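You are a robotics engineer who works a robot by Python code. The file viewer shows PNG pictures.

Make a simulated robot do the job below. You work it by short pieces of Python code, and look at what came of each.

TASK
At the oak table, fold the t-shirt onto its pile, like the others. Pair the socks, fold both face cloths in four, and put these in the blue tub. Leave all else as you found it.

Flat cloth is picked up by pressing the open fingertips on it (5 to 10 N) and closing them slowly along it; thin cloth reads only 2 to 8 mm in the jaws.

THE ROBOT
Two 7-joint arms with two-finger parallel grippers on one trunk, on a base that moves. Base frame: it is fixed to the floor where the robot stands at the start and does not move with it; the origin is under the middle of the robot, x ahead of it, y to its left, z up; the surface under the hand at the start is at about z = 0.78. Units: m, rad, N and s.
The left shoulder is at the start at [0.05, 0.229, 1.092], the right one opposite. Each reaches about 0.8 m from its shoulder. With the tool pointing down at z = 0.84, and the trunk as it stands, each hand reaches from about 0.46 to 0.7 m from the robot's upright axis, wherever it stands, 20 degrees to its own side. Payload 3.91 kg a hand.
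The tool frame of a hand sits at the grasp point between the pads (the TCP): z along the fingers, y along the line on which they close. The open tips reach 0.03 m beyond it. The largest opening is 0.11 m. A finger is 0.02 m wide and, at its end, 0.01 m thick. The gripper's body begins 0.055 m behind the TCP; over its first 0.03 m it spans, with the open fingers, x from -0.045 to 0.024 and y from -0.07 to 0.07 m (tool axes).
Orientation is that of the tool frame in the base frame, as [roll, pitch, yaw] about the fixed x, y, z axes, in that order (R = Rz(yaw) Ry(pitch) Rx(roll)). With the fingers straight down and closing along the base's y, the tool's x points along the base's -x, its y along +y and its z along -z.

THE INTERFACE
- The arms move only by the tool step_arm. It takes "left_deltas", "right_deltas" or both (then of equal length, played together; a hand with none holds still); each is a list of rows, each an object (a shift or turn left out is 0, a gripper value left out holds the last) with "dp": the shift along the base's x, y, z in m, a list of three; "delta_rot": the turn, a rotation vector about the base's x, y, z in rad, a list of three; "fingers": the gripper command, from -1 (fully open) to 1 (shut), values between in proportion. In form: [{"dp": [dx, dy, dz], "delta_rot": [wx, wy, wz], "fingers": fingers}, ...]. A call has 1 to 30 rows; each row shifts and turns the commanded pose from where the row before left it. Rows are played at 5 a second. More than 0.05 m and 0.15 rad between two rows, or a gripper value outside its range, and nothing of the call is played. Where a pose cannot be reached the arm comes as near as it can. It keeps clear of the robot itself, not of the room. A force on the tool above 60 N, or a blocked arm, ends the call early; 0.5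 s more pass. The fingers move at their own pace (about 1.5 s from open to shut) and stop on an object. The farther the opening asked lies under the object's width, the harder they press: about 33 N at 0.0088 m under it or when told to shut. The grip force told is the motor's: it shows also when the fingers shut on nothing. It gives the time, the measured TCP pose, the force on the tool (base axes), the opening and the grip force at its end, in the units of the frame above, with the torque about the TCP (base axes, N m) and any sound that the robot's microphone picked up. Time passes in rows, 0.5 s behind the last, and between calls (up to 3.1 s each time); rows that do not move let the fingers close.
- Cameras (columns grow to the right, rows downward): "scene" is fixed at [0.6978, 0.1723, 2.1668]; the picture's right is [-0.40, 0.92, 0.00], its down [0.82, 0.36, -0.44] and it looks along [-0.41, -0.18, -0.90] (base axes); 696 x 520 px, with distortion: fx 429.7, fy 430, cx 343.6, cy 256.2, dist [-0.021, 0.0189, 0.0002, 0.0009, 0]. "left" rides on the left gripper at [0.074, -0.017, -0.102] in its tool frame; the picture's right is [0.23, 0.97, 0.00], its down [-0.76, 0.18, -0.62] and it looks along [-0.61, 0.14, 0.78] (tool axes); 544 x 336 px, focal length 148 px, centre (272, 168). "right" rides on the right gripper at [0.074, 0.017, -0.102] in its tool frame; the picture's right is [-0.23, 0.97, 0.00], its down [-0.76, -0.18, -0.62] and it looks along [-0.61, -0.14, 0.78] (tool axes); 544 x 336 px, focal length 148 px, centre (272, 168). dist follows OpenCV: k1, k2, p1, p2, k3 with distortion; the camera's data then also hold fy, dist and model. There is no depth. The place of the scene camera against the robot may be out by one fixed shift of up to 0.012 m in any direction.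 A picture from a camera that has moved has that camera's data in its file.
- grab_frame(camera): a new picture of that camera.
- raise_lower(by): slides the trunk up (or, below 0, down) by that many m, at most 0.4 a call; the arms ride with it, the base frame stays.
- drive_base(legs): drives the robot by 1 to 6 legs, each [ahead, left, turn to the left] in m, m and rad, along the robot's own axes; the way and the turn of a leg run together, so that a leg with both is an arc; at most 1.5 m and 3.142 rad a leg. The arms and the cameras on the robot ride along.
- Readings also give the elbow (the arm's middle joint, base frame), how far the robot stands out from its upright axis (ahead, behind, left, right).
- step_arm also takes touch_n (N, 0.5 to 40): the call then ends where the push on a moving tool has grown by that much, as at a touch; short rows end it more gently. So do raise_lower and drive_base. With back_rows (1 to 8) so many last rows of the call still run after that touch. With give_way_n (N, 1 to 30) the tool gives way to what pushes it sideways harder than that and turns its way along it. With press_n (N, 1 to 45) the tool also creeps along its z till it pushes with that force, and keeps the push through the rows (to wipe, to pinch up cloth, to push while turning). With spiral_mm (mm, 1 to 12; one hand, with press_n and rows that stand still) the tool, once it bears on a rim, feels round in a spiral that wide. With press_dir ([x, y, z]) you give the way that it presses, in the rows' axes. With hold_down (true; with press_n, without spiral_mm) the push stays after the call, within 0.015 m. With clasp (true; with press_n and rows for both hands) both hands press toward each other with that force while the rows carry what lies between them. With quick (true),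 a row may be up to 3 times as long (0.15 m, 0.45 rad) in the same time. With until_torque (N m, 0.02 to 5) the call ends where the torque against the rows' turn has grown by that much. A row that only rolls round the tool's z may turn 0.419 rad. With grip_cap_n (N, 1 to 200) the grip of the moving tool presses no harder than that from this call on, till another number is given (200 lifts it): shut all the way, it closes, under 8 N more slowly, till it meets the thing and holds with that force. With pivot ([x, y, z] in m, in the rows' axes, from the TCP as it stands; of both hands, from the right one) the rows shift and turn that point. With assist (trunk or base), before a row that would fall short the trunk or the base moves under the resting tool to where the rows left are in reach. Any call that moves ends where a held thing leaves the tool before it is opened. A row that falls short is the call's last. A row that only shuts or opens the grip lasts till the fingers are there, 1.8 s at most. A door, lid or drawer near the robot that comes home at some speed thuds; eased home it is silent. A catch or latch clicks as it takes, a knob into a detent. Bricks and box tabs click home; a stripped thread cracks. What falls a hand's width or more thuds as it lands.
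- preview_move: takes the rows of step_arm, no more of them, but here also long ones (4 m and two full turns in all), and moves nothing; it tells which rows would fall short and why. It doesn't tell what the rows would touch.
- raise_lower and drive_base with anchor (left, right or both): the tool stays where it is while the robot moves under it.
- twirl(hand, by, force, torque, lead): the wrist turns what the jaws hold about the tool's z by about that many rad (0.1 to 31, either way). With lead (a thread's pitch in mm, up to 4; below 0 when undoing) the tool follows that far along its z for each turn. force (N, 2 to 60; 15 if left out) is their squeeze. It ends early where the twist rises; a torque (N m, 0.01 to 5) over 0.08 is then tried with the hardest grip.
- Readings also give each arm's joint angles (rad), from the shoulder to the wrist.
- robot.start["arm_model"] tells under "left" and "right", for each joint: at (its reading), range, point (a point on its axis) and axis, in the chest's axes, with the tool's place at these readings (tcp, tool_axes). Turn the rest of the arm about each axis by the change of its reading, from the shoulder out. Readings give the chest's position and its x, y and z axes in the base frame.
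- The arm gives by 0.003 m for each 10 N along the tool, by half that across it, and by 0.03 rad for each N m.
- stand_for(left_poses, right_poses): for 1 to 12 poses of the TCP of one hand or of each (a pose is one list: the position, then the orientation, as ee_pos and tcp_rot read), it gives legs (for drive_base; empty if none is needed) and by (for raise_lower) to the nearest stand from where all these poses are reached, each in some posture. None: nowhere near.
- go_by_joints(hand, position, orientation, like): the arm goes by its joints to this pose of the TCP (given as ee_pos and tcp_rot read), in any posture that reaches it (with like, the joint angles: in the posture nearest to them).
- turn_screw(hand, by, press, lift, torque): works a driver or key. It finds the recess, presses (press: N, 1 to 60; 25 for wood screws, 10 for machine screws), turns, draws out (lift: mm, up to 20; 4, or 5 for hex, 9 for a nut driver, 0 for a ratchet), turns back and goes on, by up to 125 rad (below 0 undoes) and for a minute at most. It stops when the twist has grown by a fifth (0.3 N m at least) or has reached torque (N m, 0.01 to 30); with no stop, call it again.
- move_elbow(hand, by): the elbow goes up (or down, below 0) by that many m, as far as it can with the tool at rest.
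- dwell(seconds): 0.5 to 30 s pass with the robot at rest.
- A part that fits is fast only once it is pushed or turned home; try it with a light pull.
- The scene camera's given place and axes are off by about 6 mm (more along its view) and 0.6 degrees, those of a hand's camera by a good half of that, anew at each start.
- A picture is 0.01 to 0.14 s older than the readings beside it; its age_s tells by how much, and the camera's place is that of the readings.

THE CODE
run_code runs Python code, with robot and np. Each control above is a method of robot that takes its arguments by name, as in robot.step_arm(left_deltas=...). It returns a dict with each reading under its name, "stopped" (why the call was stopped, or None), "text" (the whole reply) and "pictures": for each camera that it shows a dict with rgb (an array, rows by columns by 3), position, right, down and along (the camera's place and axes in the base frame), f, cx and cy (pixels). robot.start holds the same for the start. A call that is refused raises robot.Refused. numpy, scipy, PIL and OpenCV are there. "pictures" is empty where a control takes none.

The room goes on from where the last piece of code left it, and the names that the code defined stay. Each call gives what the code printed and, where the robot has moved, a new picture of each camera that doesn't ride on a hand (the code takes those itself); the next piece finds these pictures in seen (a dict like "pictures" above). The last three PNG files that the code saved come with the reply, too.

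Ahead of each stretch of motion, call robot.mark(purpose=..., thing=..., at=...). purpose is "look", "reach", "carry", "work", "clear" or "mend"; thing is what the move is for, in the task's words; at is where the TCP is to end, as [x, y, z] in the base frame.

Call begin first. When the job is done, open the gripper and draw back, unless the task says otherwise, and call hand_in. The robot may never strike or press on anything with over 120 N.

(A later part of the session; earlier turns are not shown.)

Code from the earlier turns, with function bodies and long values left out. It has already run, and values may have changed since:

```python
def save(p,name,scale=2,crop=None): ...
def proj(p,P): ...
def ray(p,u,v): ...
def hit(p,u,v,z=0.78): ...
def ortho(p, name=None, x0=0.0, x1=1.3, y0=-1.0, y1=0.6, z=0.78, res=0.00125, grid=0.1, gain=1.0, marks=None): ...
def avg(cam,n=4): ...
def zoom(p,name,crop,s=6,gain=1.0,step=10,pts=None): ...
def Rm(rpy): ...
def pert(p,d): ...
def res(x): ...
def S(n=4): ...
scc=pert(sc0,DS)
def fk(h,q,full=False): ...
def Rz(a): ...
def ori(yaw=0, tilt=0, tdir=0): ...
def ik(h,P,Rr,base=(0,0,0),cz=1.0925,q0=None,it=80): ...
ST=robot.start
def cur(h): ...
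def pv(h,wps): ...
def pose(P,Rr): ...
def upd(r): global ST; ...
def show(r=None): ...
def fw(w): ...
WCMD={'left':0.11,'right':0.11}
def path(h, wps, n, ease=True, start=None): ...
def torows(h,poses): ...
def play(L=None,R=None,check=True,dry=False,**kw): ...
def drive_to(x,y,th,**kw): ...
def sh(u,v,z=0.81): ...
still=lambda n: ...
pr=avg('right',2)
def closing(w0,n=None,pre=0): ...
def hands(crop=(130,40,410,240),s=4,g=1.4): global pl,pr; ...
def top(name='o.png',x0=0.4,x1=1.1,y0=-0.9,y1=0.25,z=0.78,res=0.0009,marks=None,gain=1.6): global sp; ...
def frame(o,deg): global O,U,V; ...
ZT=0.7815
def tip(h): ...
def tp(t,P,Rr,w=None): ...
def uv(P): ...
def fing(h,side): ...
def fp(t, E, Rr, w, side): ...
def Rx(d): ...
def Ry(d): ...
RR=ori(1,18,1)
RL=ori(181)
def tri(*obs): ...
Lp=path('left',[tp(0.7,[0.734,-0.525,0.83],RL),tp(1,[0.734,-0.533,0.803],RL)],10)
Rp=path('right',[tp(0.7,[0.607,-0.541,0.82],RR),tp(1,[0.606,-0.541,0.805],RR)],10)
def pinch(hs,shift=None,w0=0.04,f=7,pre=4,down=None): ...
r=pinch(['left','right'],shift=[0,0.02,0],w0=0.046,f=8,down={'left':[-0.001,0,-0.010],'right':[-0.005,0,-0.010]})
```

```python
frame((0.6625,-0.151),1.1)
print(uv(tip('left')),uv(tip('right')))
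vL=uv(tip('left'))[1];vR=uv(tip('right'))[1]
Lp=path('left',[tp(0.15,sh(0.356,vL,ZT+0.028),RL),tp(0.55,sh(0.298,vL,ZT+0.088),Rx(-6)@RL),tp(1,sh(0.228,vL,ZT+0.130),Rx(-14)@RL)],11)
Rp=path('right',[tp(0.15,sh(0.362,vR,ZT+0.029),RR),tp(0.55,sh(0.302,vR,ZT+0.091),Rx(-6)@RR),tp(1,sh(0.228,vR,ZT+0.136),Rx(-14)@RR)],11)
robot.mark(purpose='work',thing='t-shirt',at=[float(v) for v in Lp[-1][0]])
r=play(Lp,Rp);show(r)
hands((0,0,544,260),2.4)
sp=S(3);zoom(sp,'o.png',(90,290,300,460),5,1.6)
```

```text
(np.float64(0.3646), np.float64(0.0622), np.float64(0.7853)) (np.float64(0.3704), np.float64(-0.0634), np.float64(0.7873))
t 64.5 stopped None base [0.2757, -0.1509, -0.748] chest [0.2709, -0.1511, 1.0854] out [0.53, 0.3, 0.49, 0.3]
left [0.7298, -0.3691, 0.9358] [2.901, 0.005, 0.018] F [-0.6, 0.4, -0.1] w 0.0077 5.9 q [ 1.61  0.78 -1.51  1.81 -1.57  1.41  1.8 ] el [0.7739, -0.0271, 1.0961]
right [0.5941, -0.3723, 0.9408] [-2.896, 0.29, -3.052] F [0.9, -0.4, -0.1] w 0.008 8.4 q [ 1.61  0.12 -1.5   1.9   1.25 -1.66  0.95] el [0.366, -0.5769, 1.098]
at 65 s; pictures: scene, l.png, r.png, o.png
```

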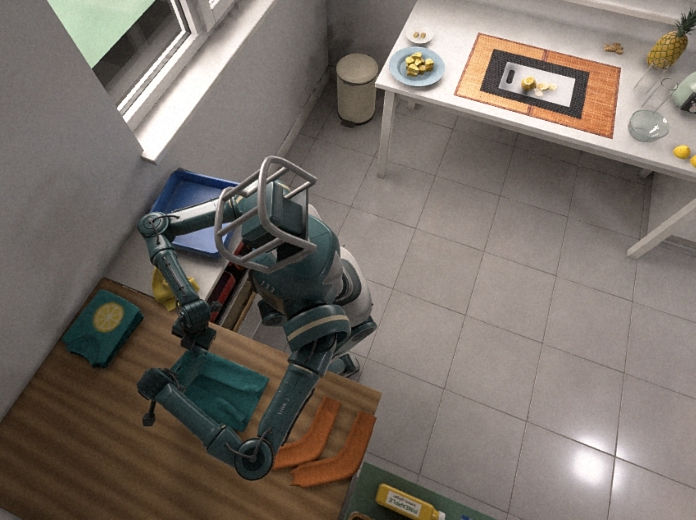

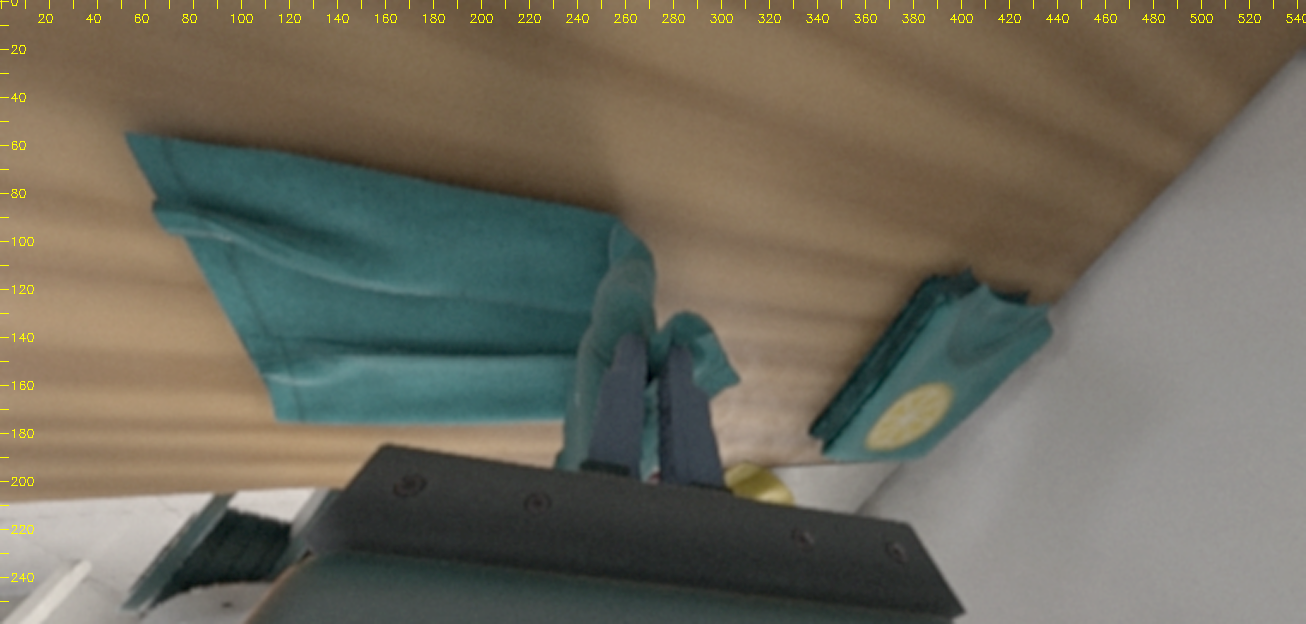

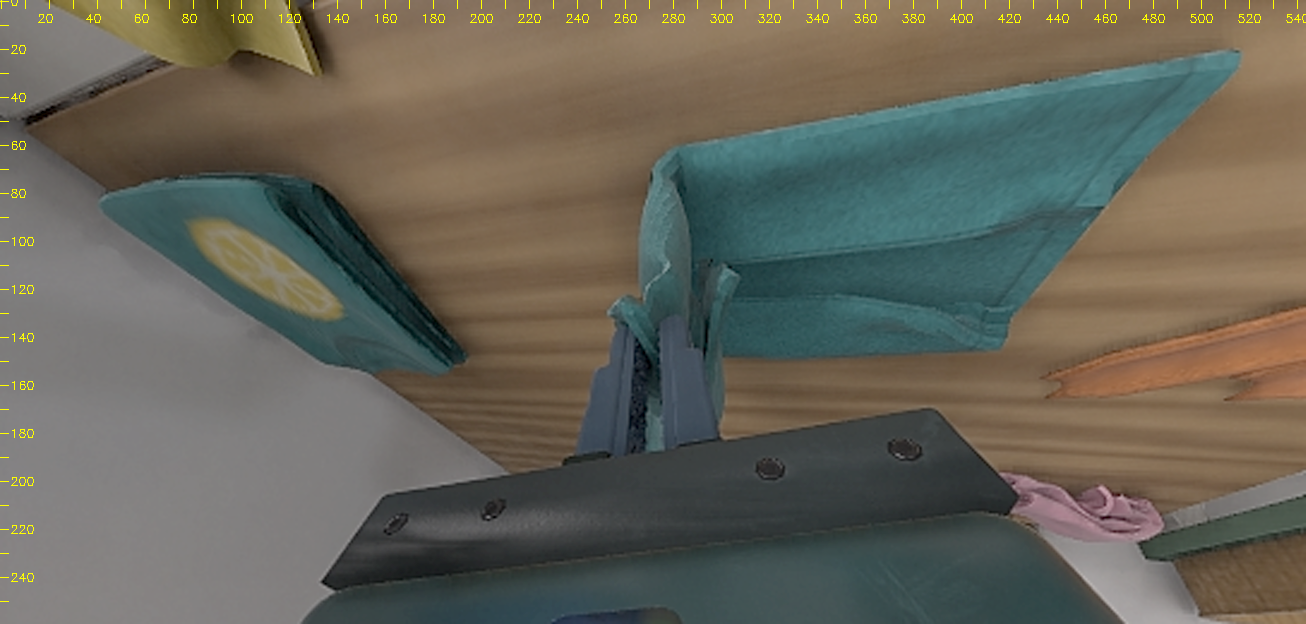

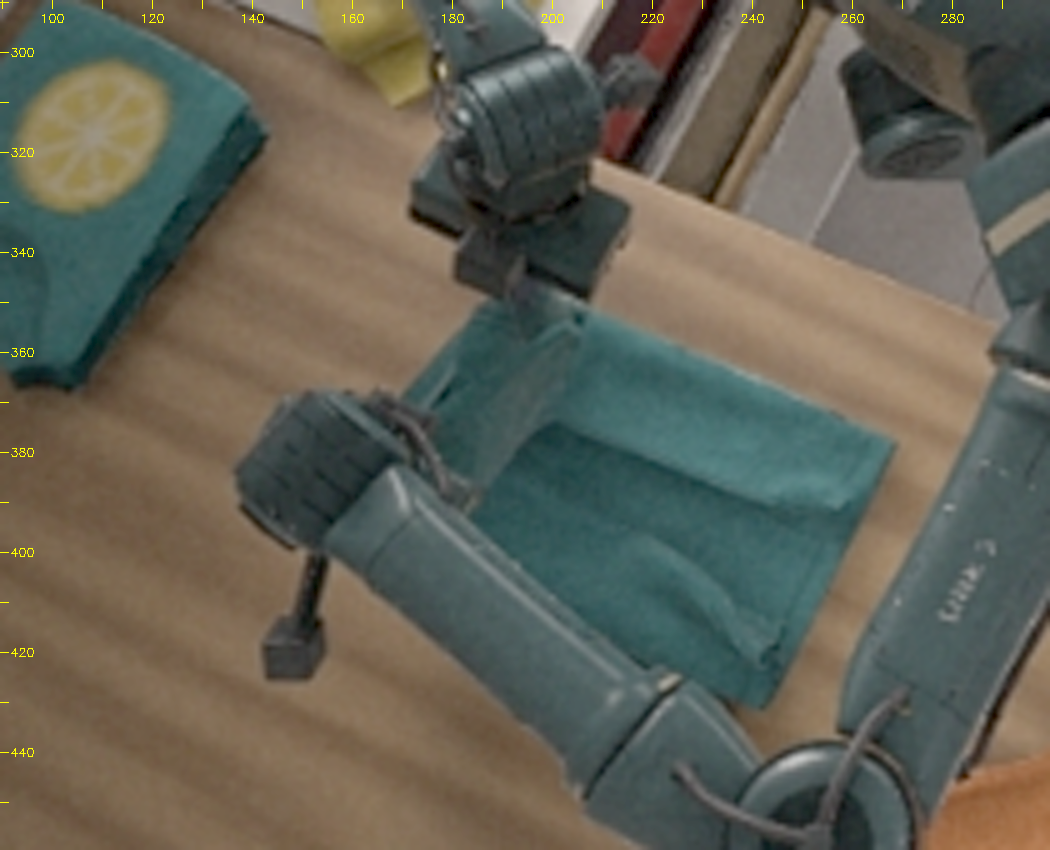

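```python
r=upd(robot.drive_base(legs=[[0,0,float(np.radians(33))]],anchor='both'));show(r)
sp=S(3);print('hem',hit(sp,268.5,378),hit(sp,242,431.5))
Lp=path('left',[tp(0.45,sh(0.158,vL,ZT+0.094),Rx(-22)@RL),tp(1,sh(0.084,vL,ZT+0.026),Rx(-32)@RL)],11)
Rp=path('right',[tp(0.45,sh(0.155,vR,ZT+0.098),Rx(-22)@RR),tp(1,sh(0.078,vR,ZT+0.029),Rx(-32)@RR)],11)
robot.mark(purpose='work',thing='t-shirt',at=[float(v) for v in Lp[-1][0]])
r=play(Lp,Rp);show(r)
hands((0,0,544,260),2.4)
top(x0=0.45,x1=0.9,y0=-0.55,y1=0.05,res=0.0005,z=0.79)
```

```text
t 70.0 stopped None base [0.2696, -0.1478, -0.171] chest [0.2707, -0.1512, 1.0891] out [0.58, 0.3, 0.3, 0.49]
left [0.7319, -0.3669, 0.9362] [2.904, 0.013, 0.024] F [-1.3, 0.4, -0.2] w 0.0077 5.5 q [ 1.6  -0.09 -1.5   1.1  -1.52  1.41  1.39] el [0.6521, -0.0329, 1.0991]
right [0.5948, -0.3701, 0.9406] [-2.892, 0.297, -3.039] F [1.2, -0.3, -0.3] w 0.008 8.3 q [ 1.58  0.77 -1.46  2.39  1.31 -1.82  1.33] el [0.481, -0.6229, 1.0929]
hem [ 0.57301813 -0.15902133  0.78      ] [ 0.74489925 -0.15666634  0.78      ]
t 72.9 stopped None base [0.2696, -0.1478, -0.171] chest [0.2708, -0.1511, 1.0899] out [0.54, 0.3, 0.44, 0.3]
left [0.7258, -0.2171, 0.8334] [2.581, 0.009, 0.012] F [-1.2, 0.0, 0.1] w 0.0077 5.2 q [ 1.29  0.57 -1.52  1.75 -1.68  0.97  1.31] el [0.6411, 0.1709, 1.0149]
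right [0.5914, -0.2157, 0.8348] [-2.565, 0.26, -2.953] F [1.5, -0.5, 0.6] w 0.0078 7.4 q [ 1.71 -0.11 -2.    1.94  1.38 -1.72  1.78] el [0.5911, -0.384, 1.1231]
at 78 s; pictures: scene, l.png, r.png, o.png
```

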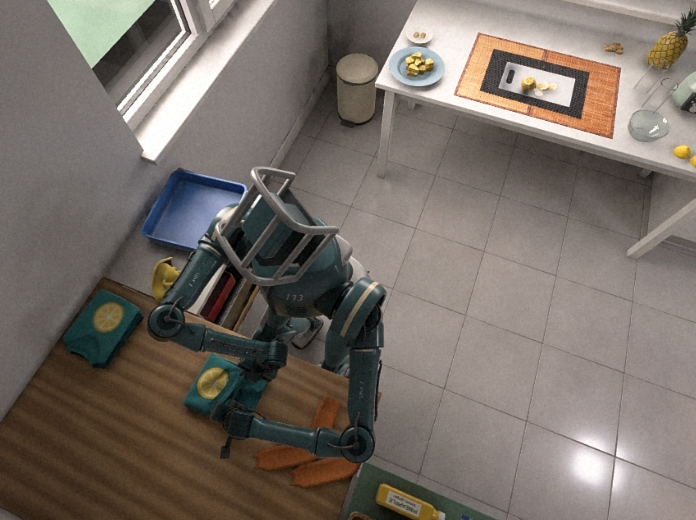

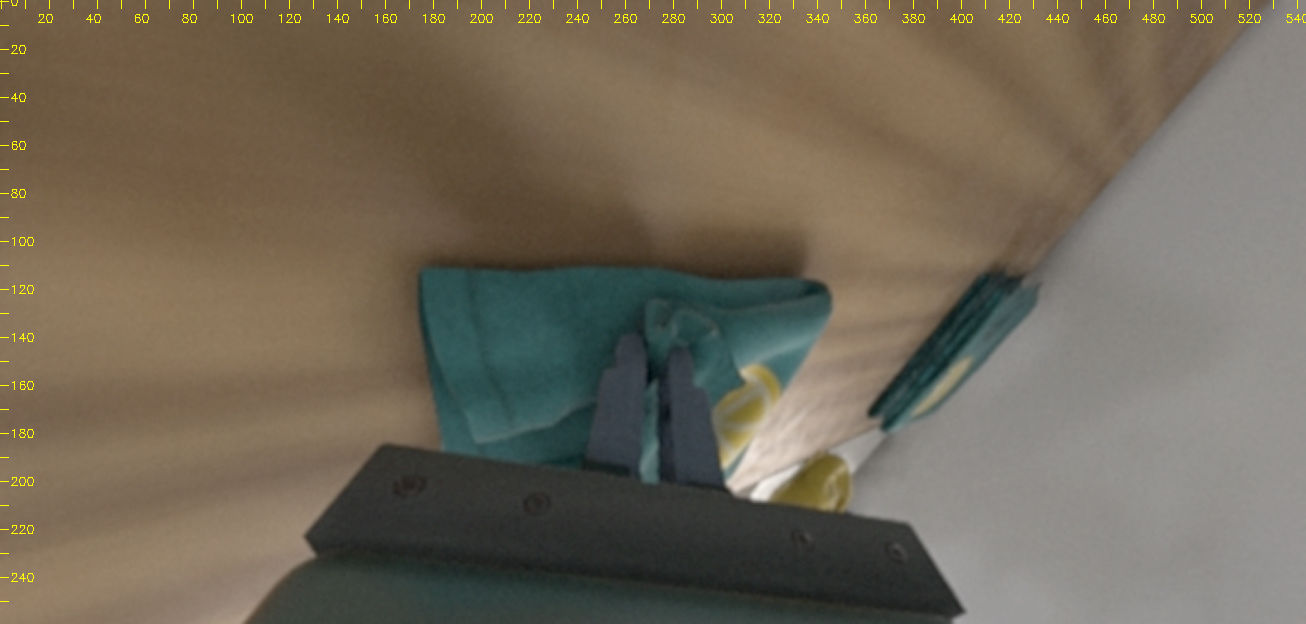

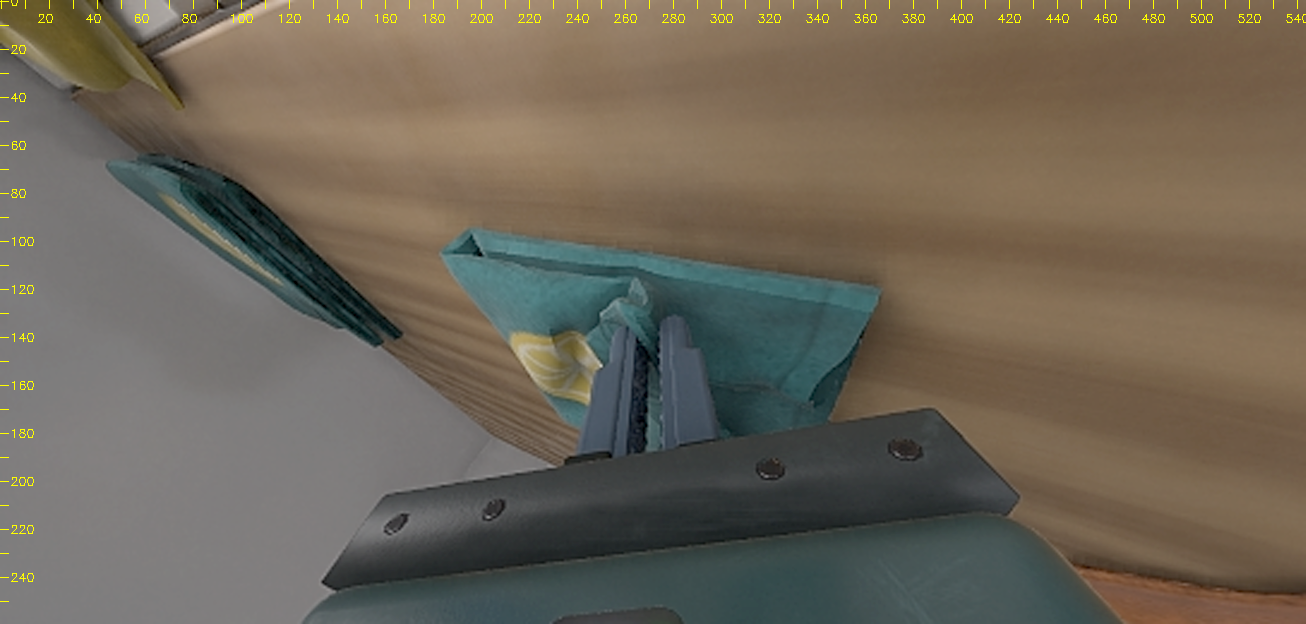

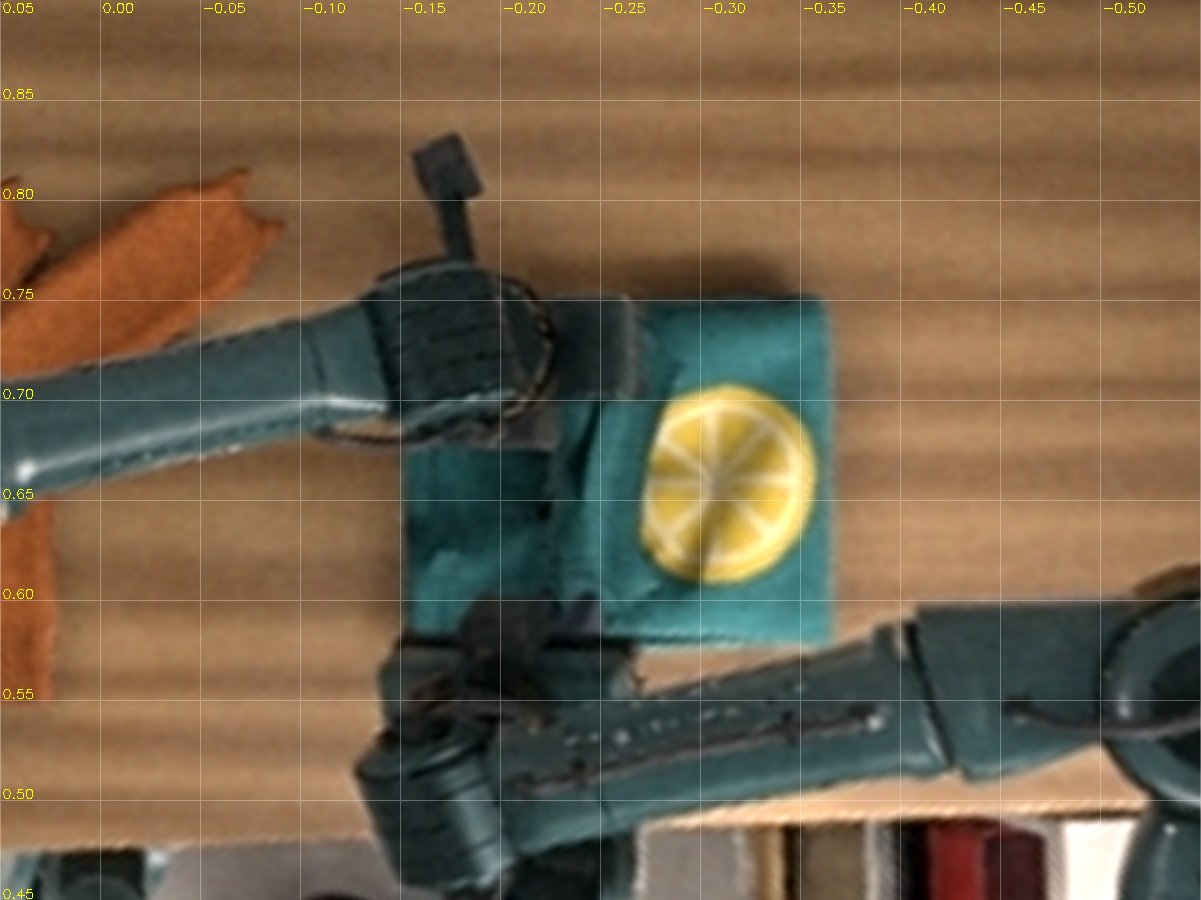

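```python
robot.mark(purpose='clear',thing='t-shirt',at=ST['left_ee_pos'])
pL,rL=cur('left');pR,rR=cur('right')
Lp=path('left',[(1,pL+[0,0.008,0.016],None,0.056)],6,ease=False)
Rp=path('right',[(1,pR+[0,0.008,0.016],None,0.056)],6,ease=False)
r=play(Lp,Rp);show(r)
hands((130,60,410,220),4.5)
top(x0=0.45,x1=0.9,y0=-0.55,y1=0.05,res=0.0005,z=0.80)
print(fing('left',[0,-1,0]),fing('right',[0,-1,0]))
```

```text
t 79.6 stopped None base [0.2696, -0.1478, -0.171] chest [0.2708, -0.1511, 1.0899] out [0.54, 0.3, 0.44, 0.3]
left [0.7267, -0.21, 0.8494] [2.583, 0.007, 0.012] F [-0.4, 0.1, -0.4] w 0.0559 0.0 q [ 1.31  0.6  -1.5   1.78 -1.65  1.    1.31] el [0.64, 0.179, 1.0229]
right [0.5916, -0.2076, 0.8513] [-2.559, 0.251, -2.958] F [0.2, 0.1, 0.3] w 0.0561 0.1 q [ 1.73 -0.12 -1.96  1.93  1.43 -1.75  1.76] el [0.59, -0.38, 1.1299]
[ 0.72710082 -0.24959949  0.83877352] [ 0.60123826 -0.2464214   0.84198307]
at 80 s; pictures: scene, l.png, r.png, o.png
```

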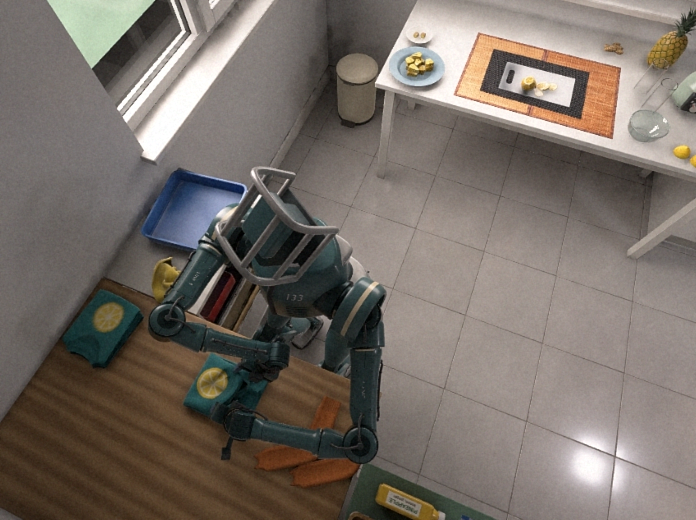

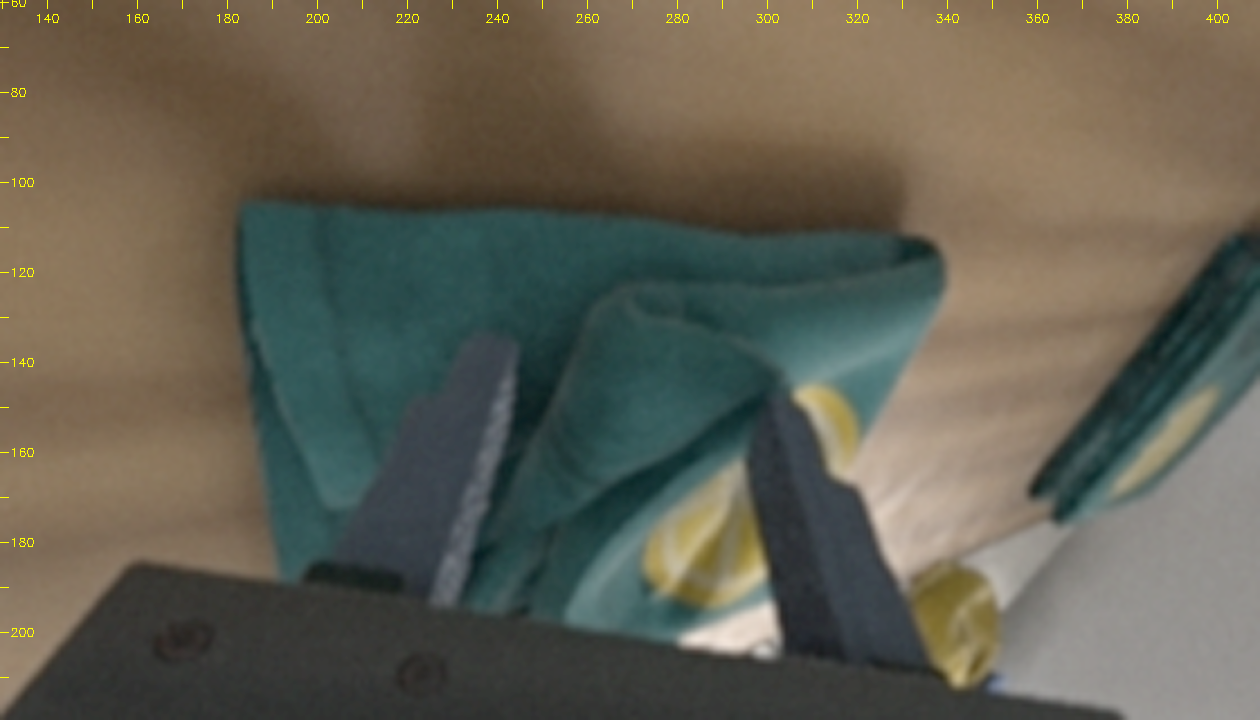

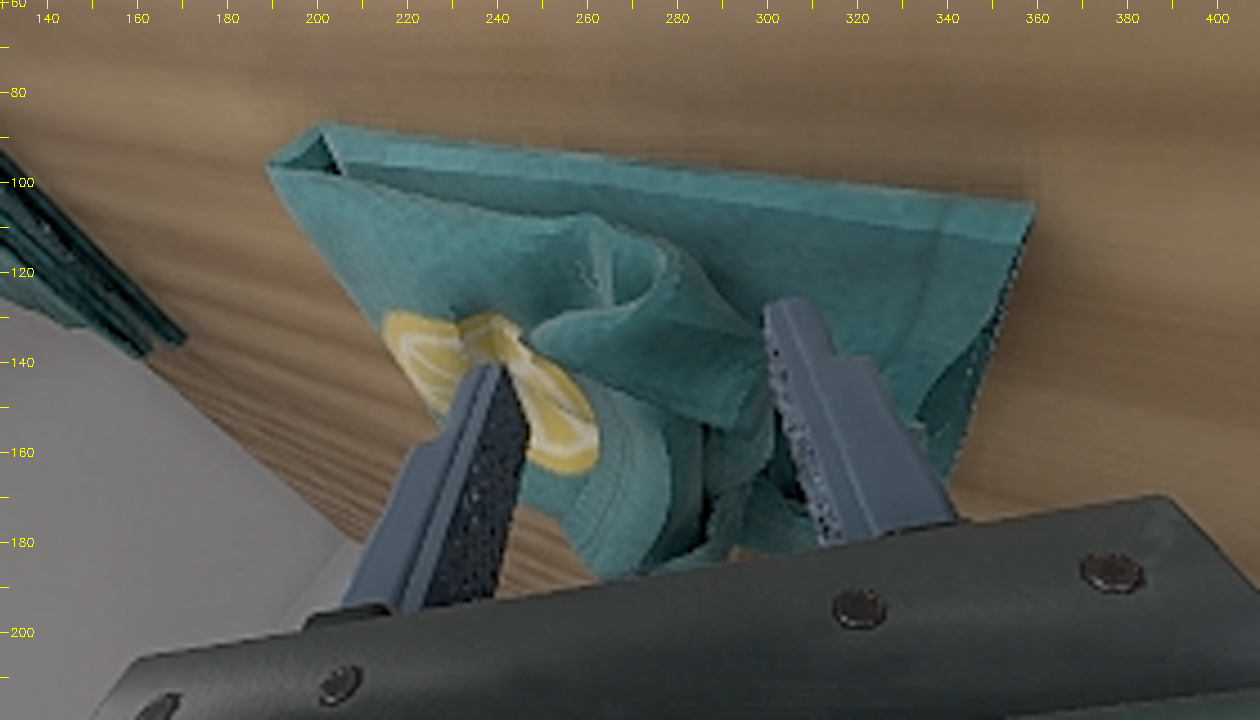

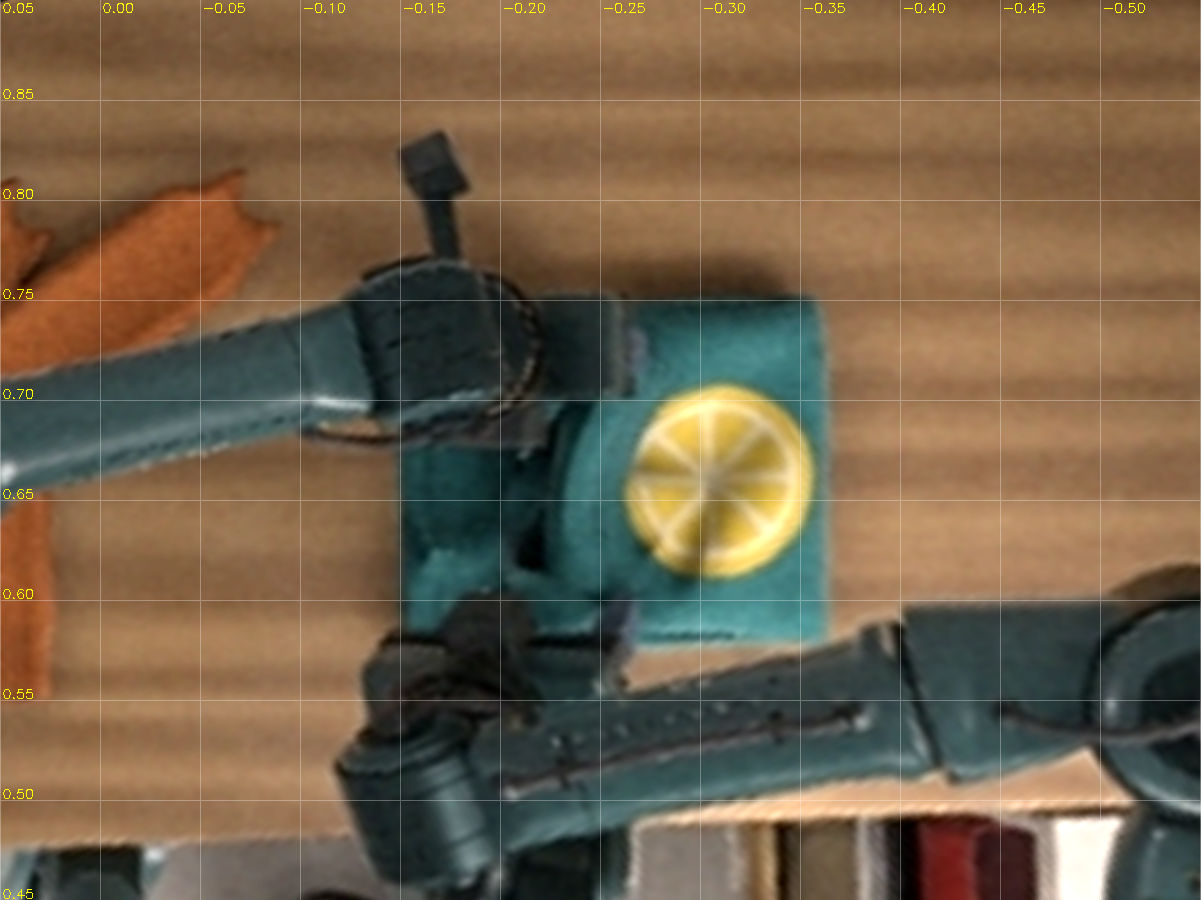

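```python
T=[0,-1,0];w=0.056
Lp=path('left',[fp(0.18,[0.727,-0.252,0.824],Rx(-16)@RL,w,T),fp(0.38,[0.727,-0.228,0.812],Rx(2)@RL,w,T),fp(0.58,[0.726,-0.192,0.803],Rx(14)@RL,w,T),fp(0.8,[0.725,-0.146,0.798],Rx(18)@RL,w,T),fp(1,[0.735,-0.125,0.86],Rx(10)@RL,w,T)],22)
Rp=path('right',[fp(0.18,[0.602,-0.250,0.827],Rx(-16)@RR,w,T),fp(0.38,[0.603,-0.226,0.814],Rx(2)@RR,w,T),fp(0.58,[0.603,-0.190,0.805],Rx(14)@RR,w,T),fp(0.8,[0.602,-0.146,0.800],Rx(18)@RR,w,T),fp(1,[0.604,-0.145,0.86],Rx(8)@RR,w,T)],22)
robot.mark(purpose='work',thing='t-shirt',at=[float(v) for v in Lp[-1][0]])
r=play(Lp,Rp);show(r)
hands((60,20,480,220),3)
top(x0=0.45,x1=0.9,y0=-0.55,y1=0.05,res=0.0005,z=0.795)
```

```text
t 85.0 stopped None base [0.2696, -0.1478, -0.171] chest [0.2708, -0.1512, 1.0874] out [0.55, 0.3, 0.42, 0.3]
left [0.7343, -0.1027, 0.8946] [-2.97, -0.002, 0.019] F [-0.5, 0.5, -0.1] w 0.0559 0.1 q [ 1.64  0.52 -1.68  1.73 -1.55  1.66  1.39] el [0.656, 0.1539, 1.1059]
right [0.5936, -0.1209, 0.892] [2.988, 0.314, 3.114] F [0.0, -0.4, -0.1] w 0.0561 0.1 q [ 1.68  0.08 -1.7   2.07  1.25 -1.35  1.88] el [0.586, -0.441, 1.1181]
at 85 s; pictures: scene, l.png, r.png, o.png
```

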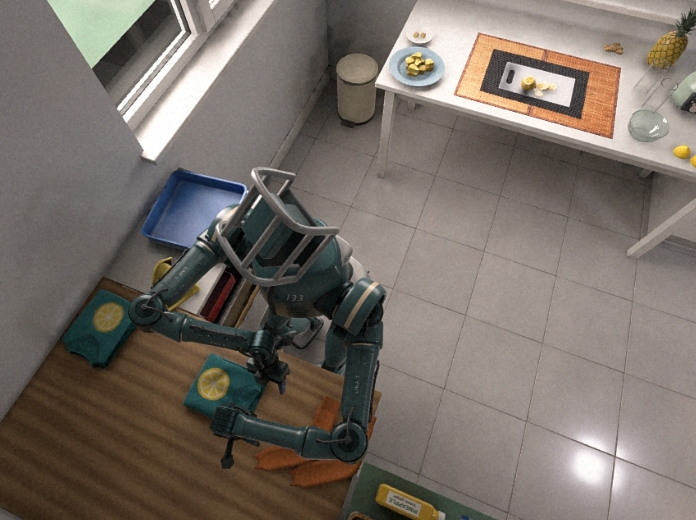

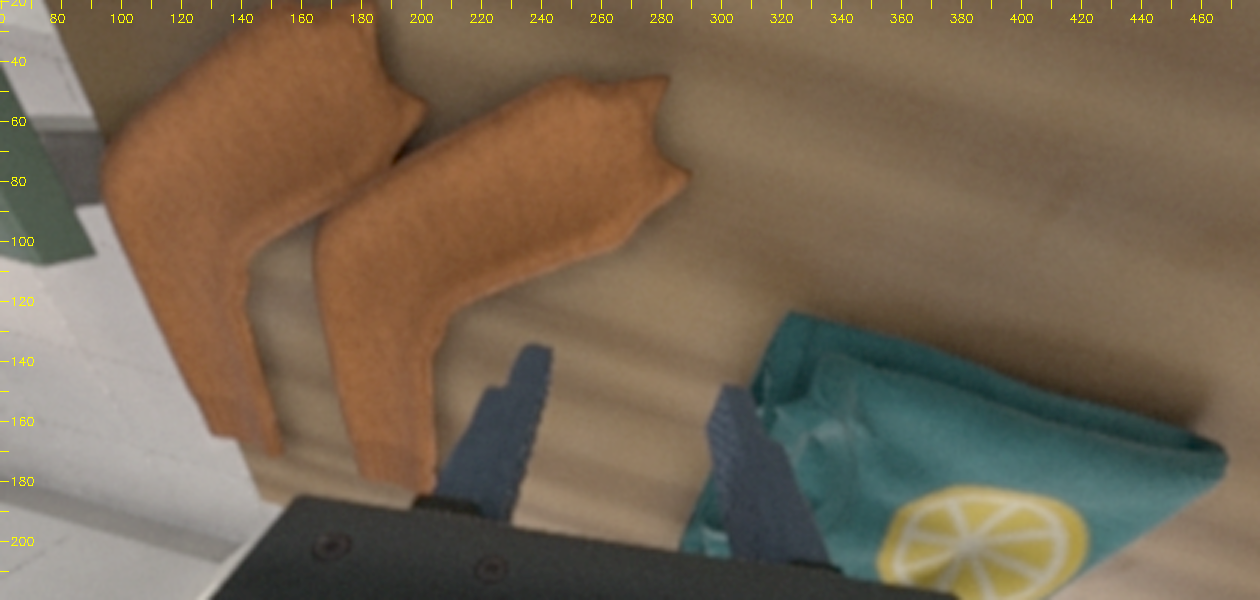

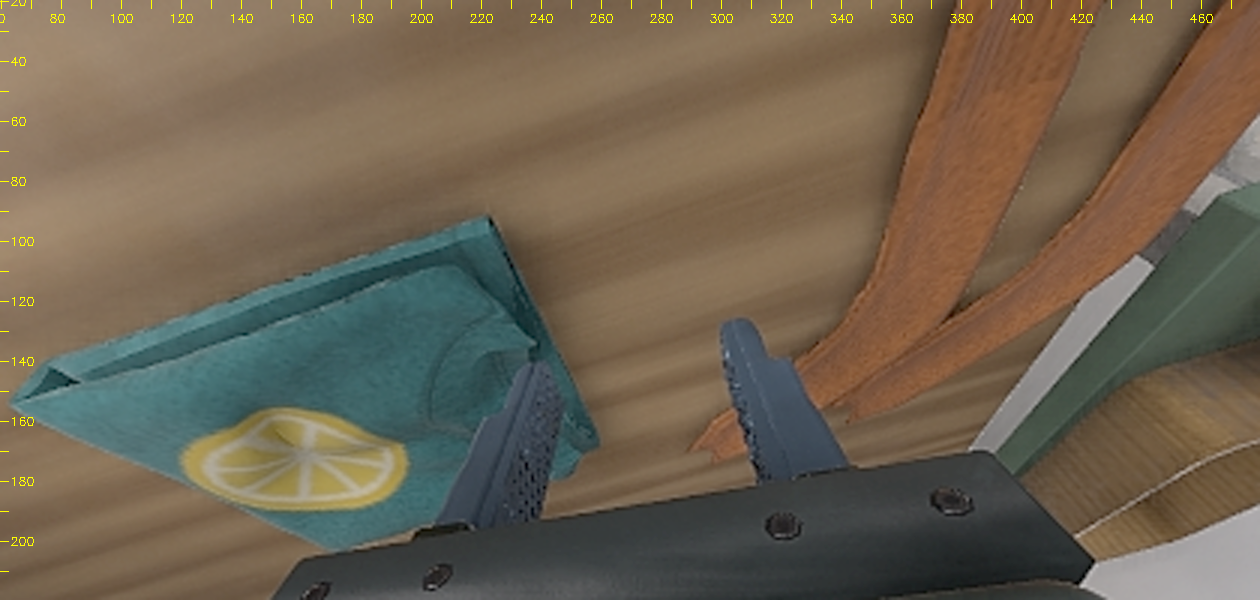

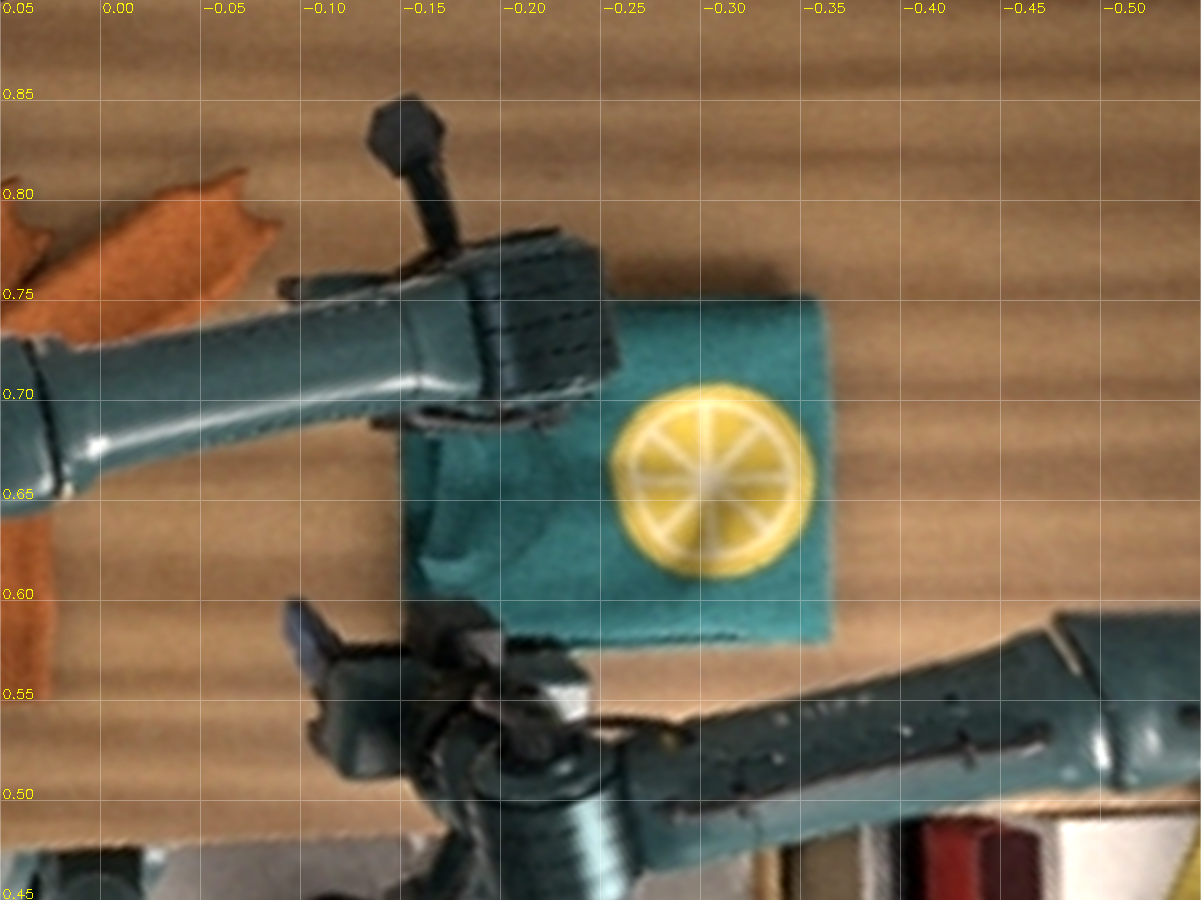

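```python
ortho(scc,'p.png',x0=0.5,x1=0.82,y0=-0.9,y1=-0.58,z=0.806,res=0.0004,gain=2.2,grid=0.02)
RP=Rx(-3)@ori(1)
robot.mark(purpose='reach',thing='t-shirt',at=[0.664,-0.22,0.82])
Lp=path('left',[(1,[0.76,0.085,0.93],ori(218),0.04)],12)
Rp=path('right',[tp(0.65,[0.658,-0.208,0.845],RP),tp(1,[0.663,-0.220,0.818],RP)],12)
r=play(Lp,Rp);show(r)
pr=avg('right',2);zoom(pr,'r.png',(100,40,440,230),3.6,1.4)
ortho(pr,'a.png',x0=0.54,x1=0.80,y0=-0.40,y1=-0.1,z=0.797,res=0.0003,gain=1.8,grid=0.02,marks=[[0.663,-0.187],[0.663,-0.253]])
```

```text
t 88.0 stopped None base [0.2696, -0.1478, -0.171] chest [0.2707, -0.1509, 1.0888] out [0.5, 0.3, 0.56, 0.34]
left [0.7602, 0.0857, 0.9296] [-3.142, -0.005, 0.668] F [-0.4, 0.1, 0.0] w 0.0389 0.0 q [ 1.67  1.11 -1.6   1.83 -1.52  1.62  1.56] el [0.5559, 0.306, 1.104]
right [0.6632, -0.2182, 0.8471] [-3.086, 0.005, -3.126] F [0.0, -0.1, 0.2] w 0.0561 0.1 q [ 1.61  0.24 -1.77  1.74  1.55 -1.43  1.32] el [0.5739, -0.4889, 1.096]
at 88 s; pictures: scene, p.png, r.png, a.png
```

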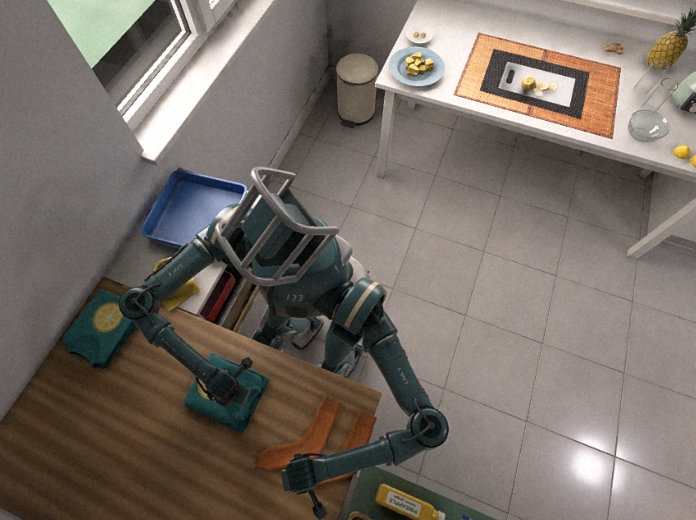

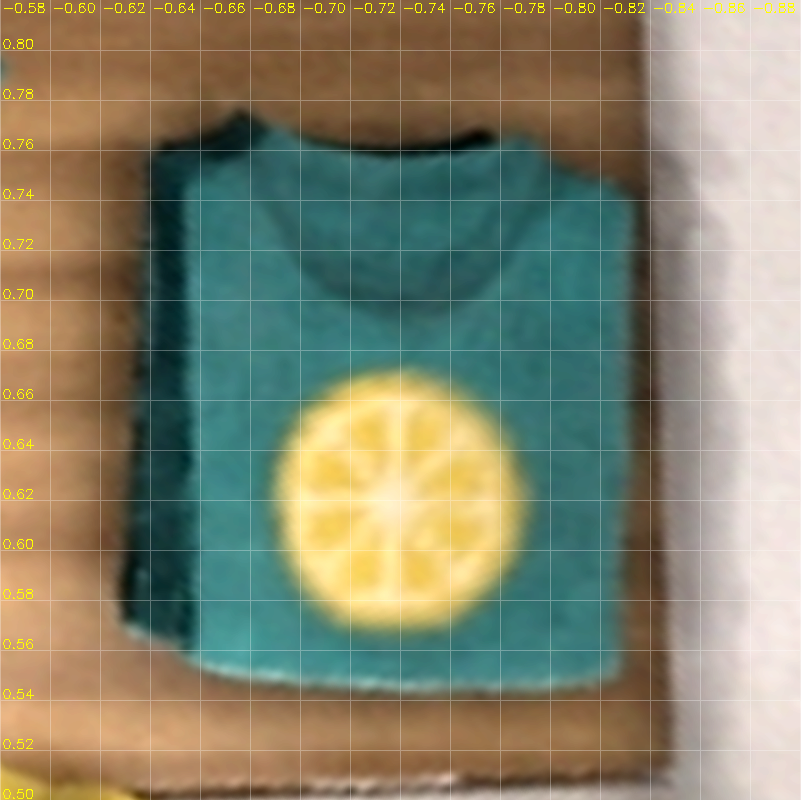

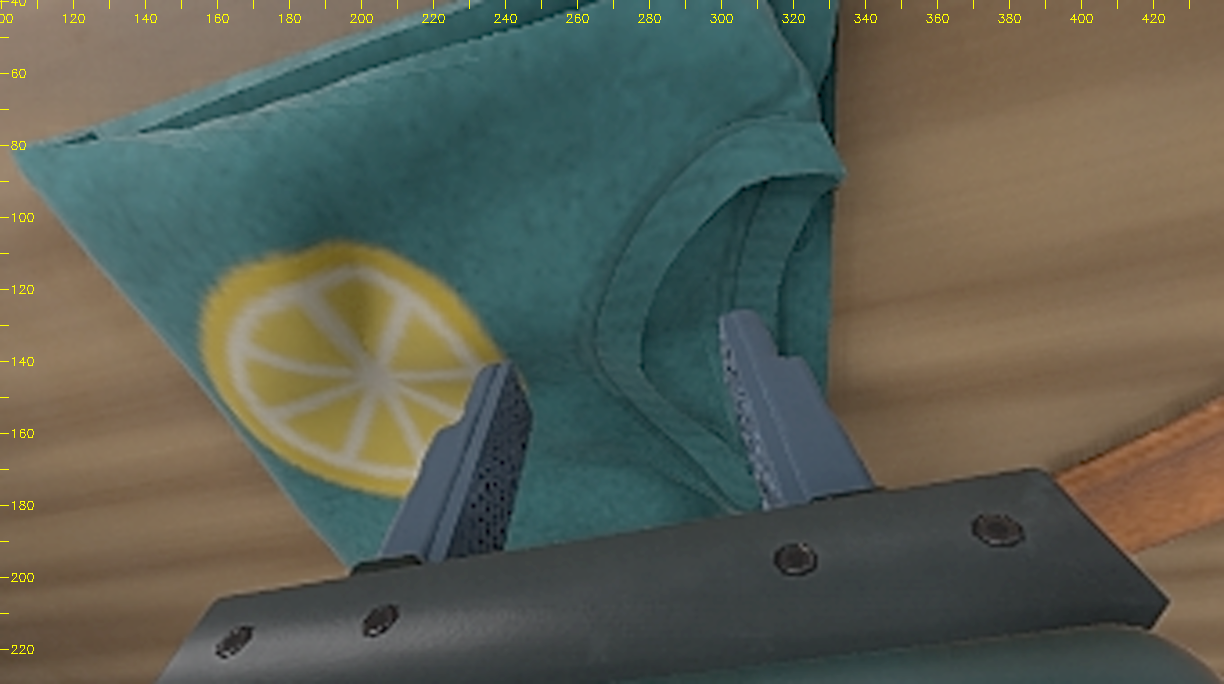

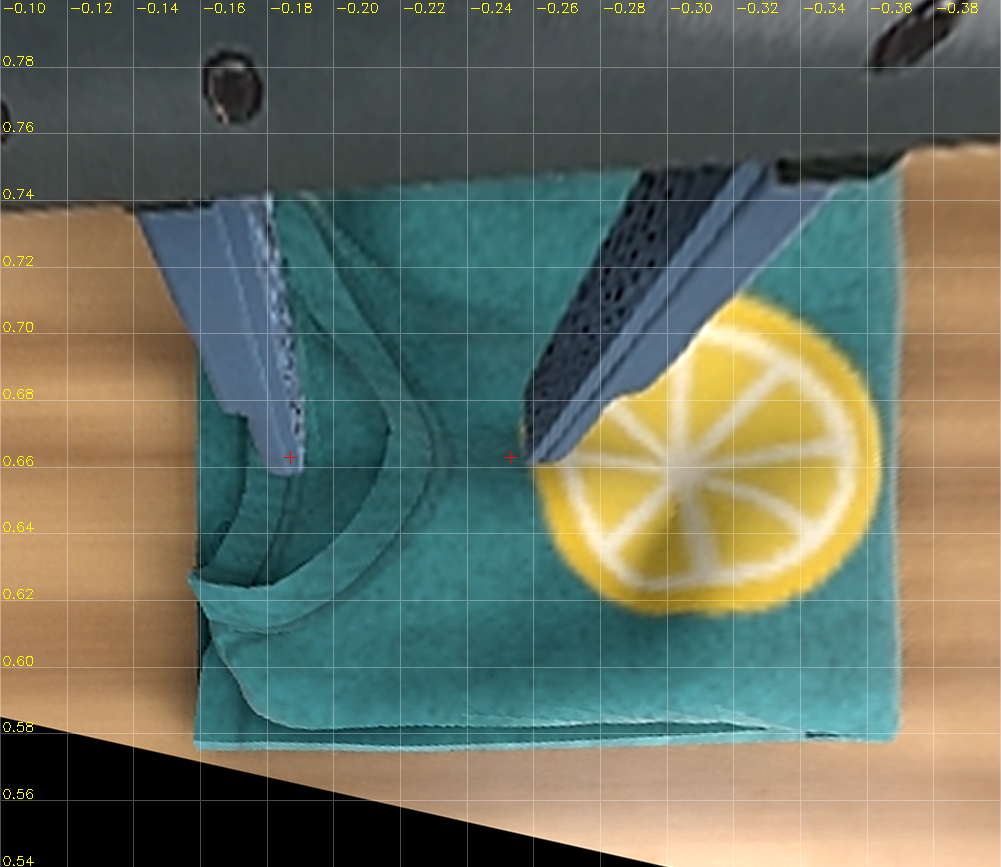

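```python
robot.mark(purpose='reach',thing='t-shirt',at=[0.664,-0.243,0.817])
r=pinch(['right'],shift=[0,-0.022,0],w0=0.056,f=9,pre=5,down=[0.001,-0.001,-0.021]);show(r)
pr=avg('right',2);zoom(pr,'r.png',(100,20,440,230),3.6,1.4)
print(tip('right'))
top(x0=0.45,x1=0.9,y0=-0.55,y1=0.05,res=0.0005,z=0.795)
```

```text
t 91.8 stopped None base [0.2696, -0.1478, -0.171] chest [0.2703, -0.1507, 1.0888] out [0.5, 0.3, 0.56, 0.36]
left [0.7596, 0.0858, 0.9297] [-3.142, -0.005, 0.668] F [-0.2, 0.2, 0.0] w 0.0389 0.0 q [ 1.67  1.11 -1.6   1.84 -1.52  1.62  1.56] el [0.5559, 0.306, 1.104]
right [0.6642, -0.2401, 0.818] [-3.085, 0.009, -3.124] F [0.5, 1.5, 9.1] w 0.0088 32.7 q [ 1.56  0.3  -1.81  1.76  1.48 -1.38  1.3 ] el [0.5681, -0.5061, 1.0791]
[ 0.66449937 -0.24179187  0.78804924]
at 93 s; pictures: scene, r.png, o.png
```

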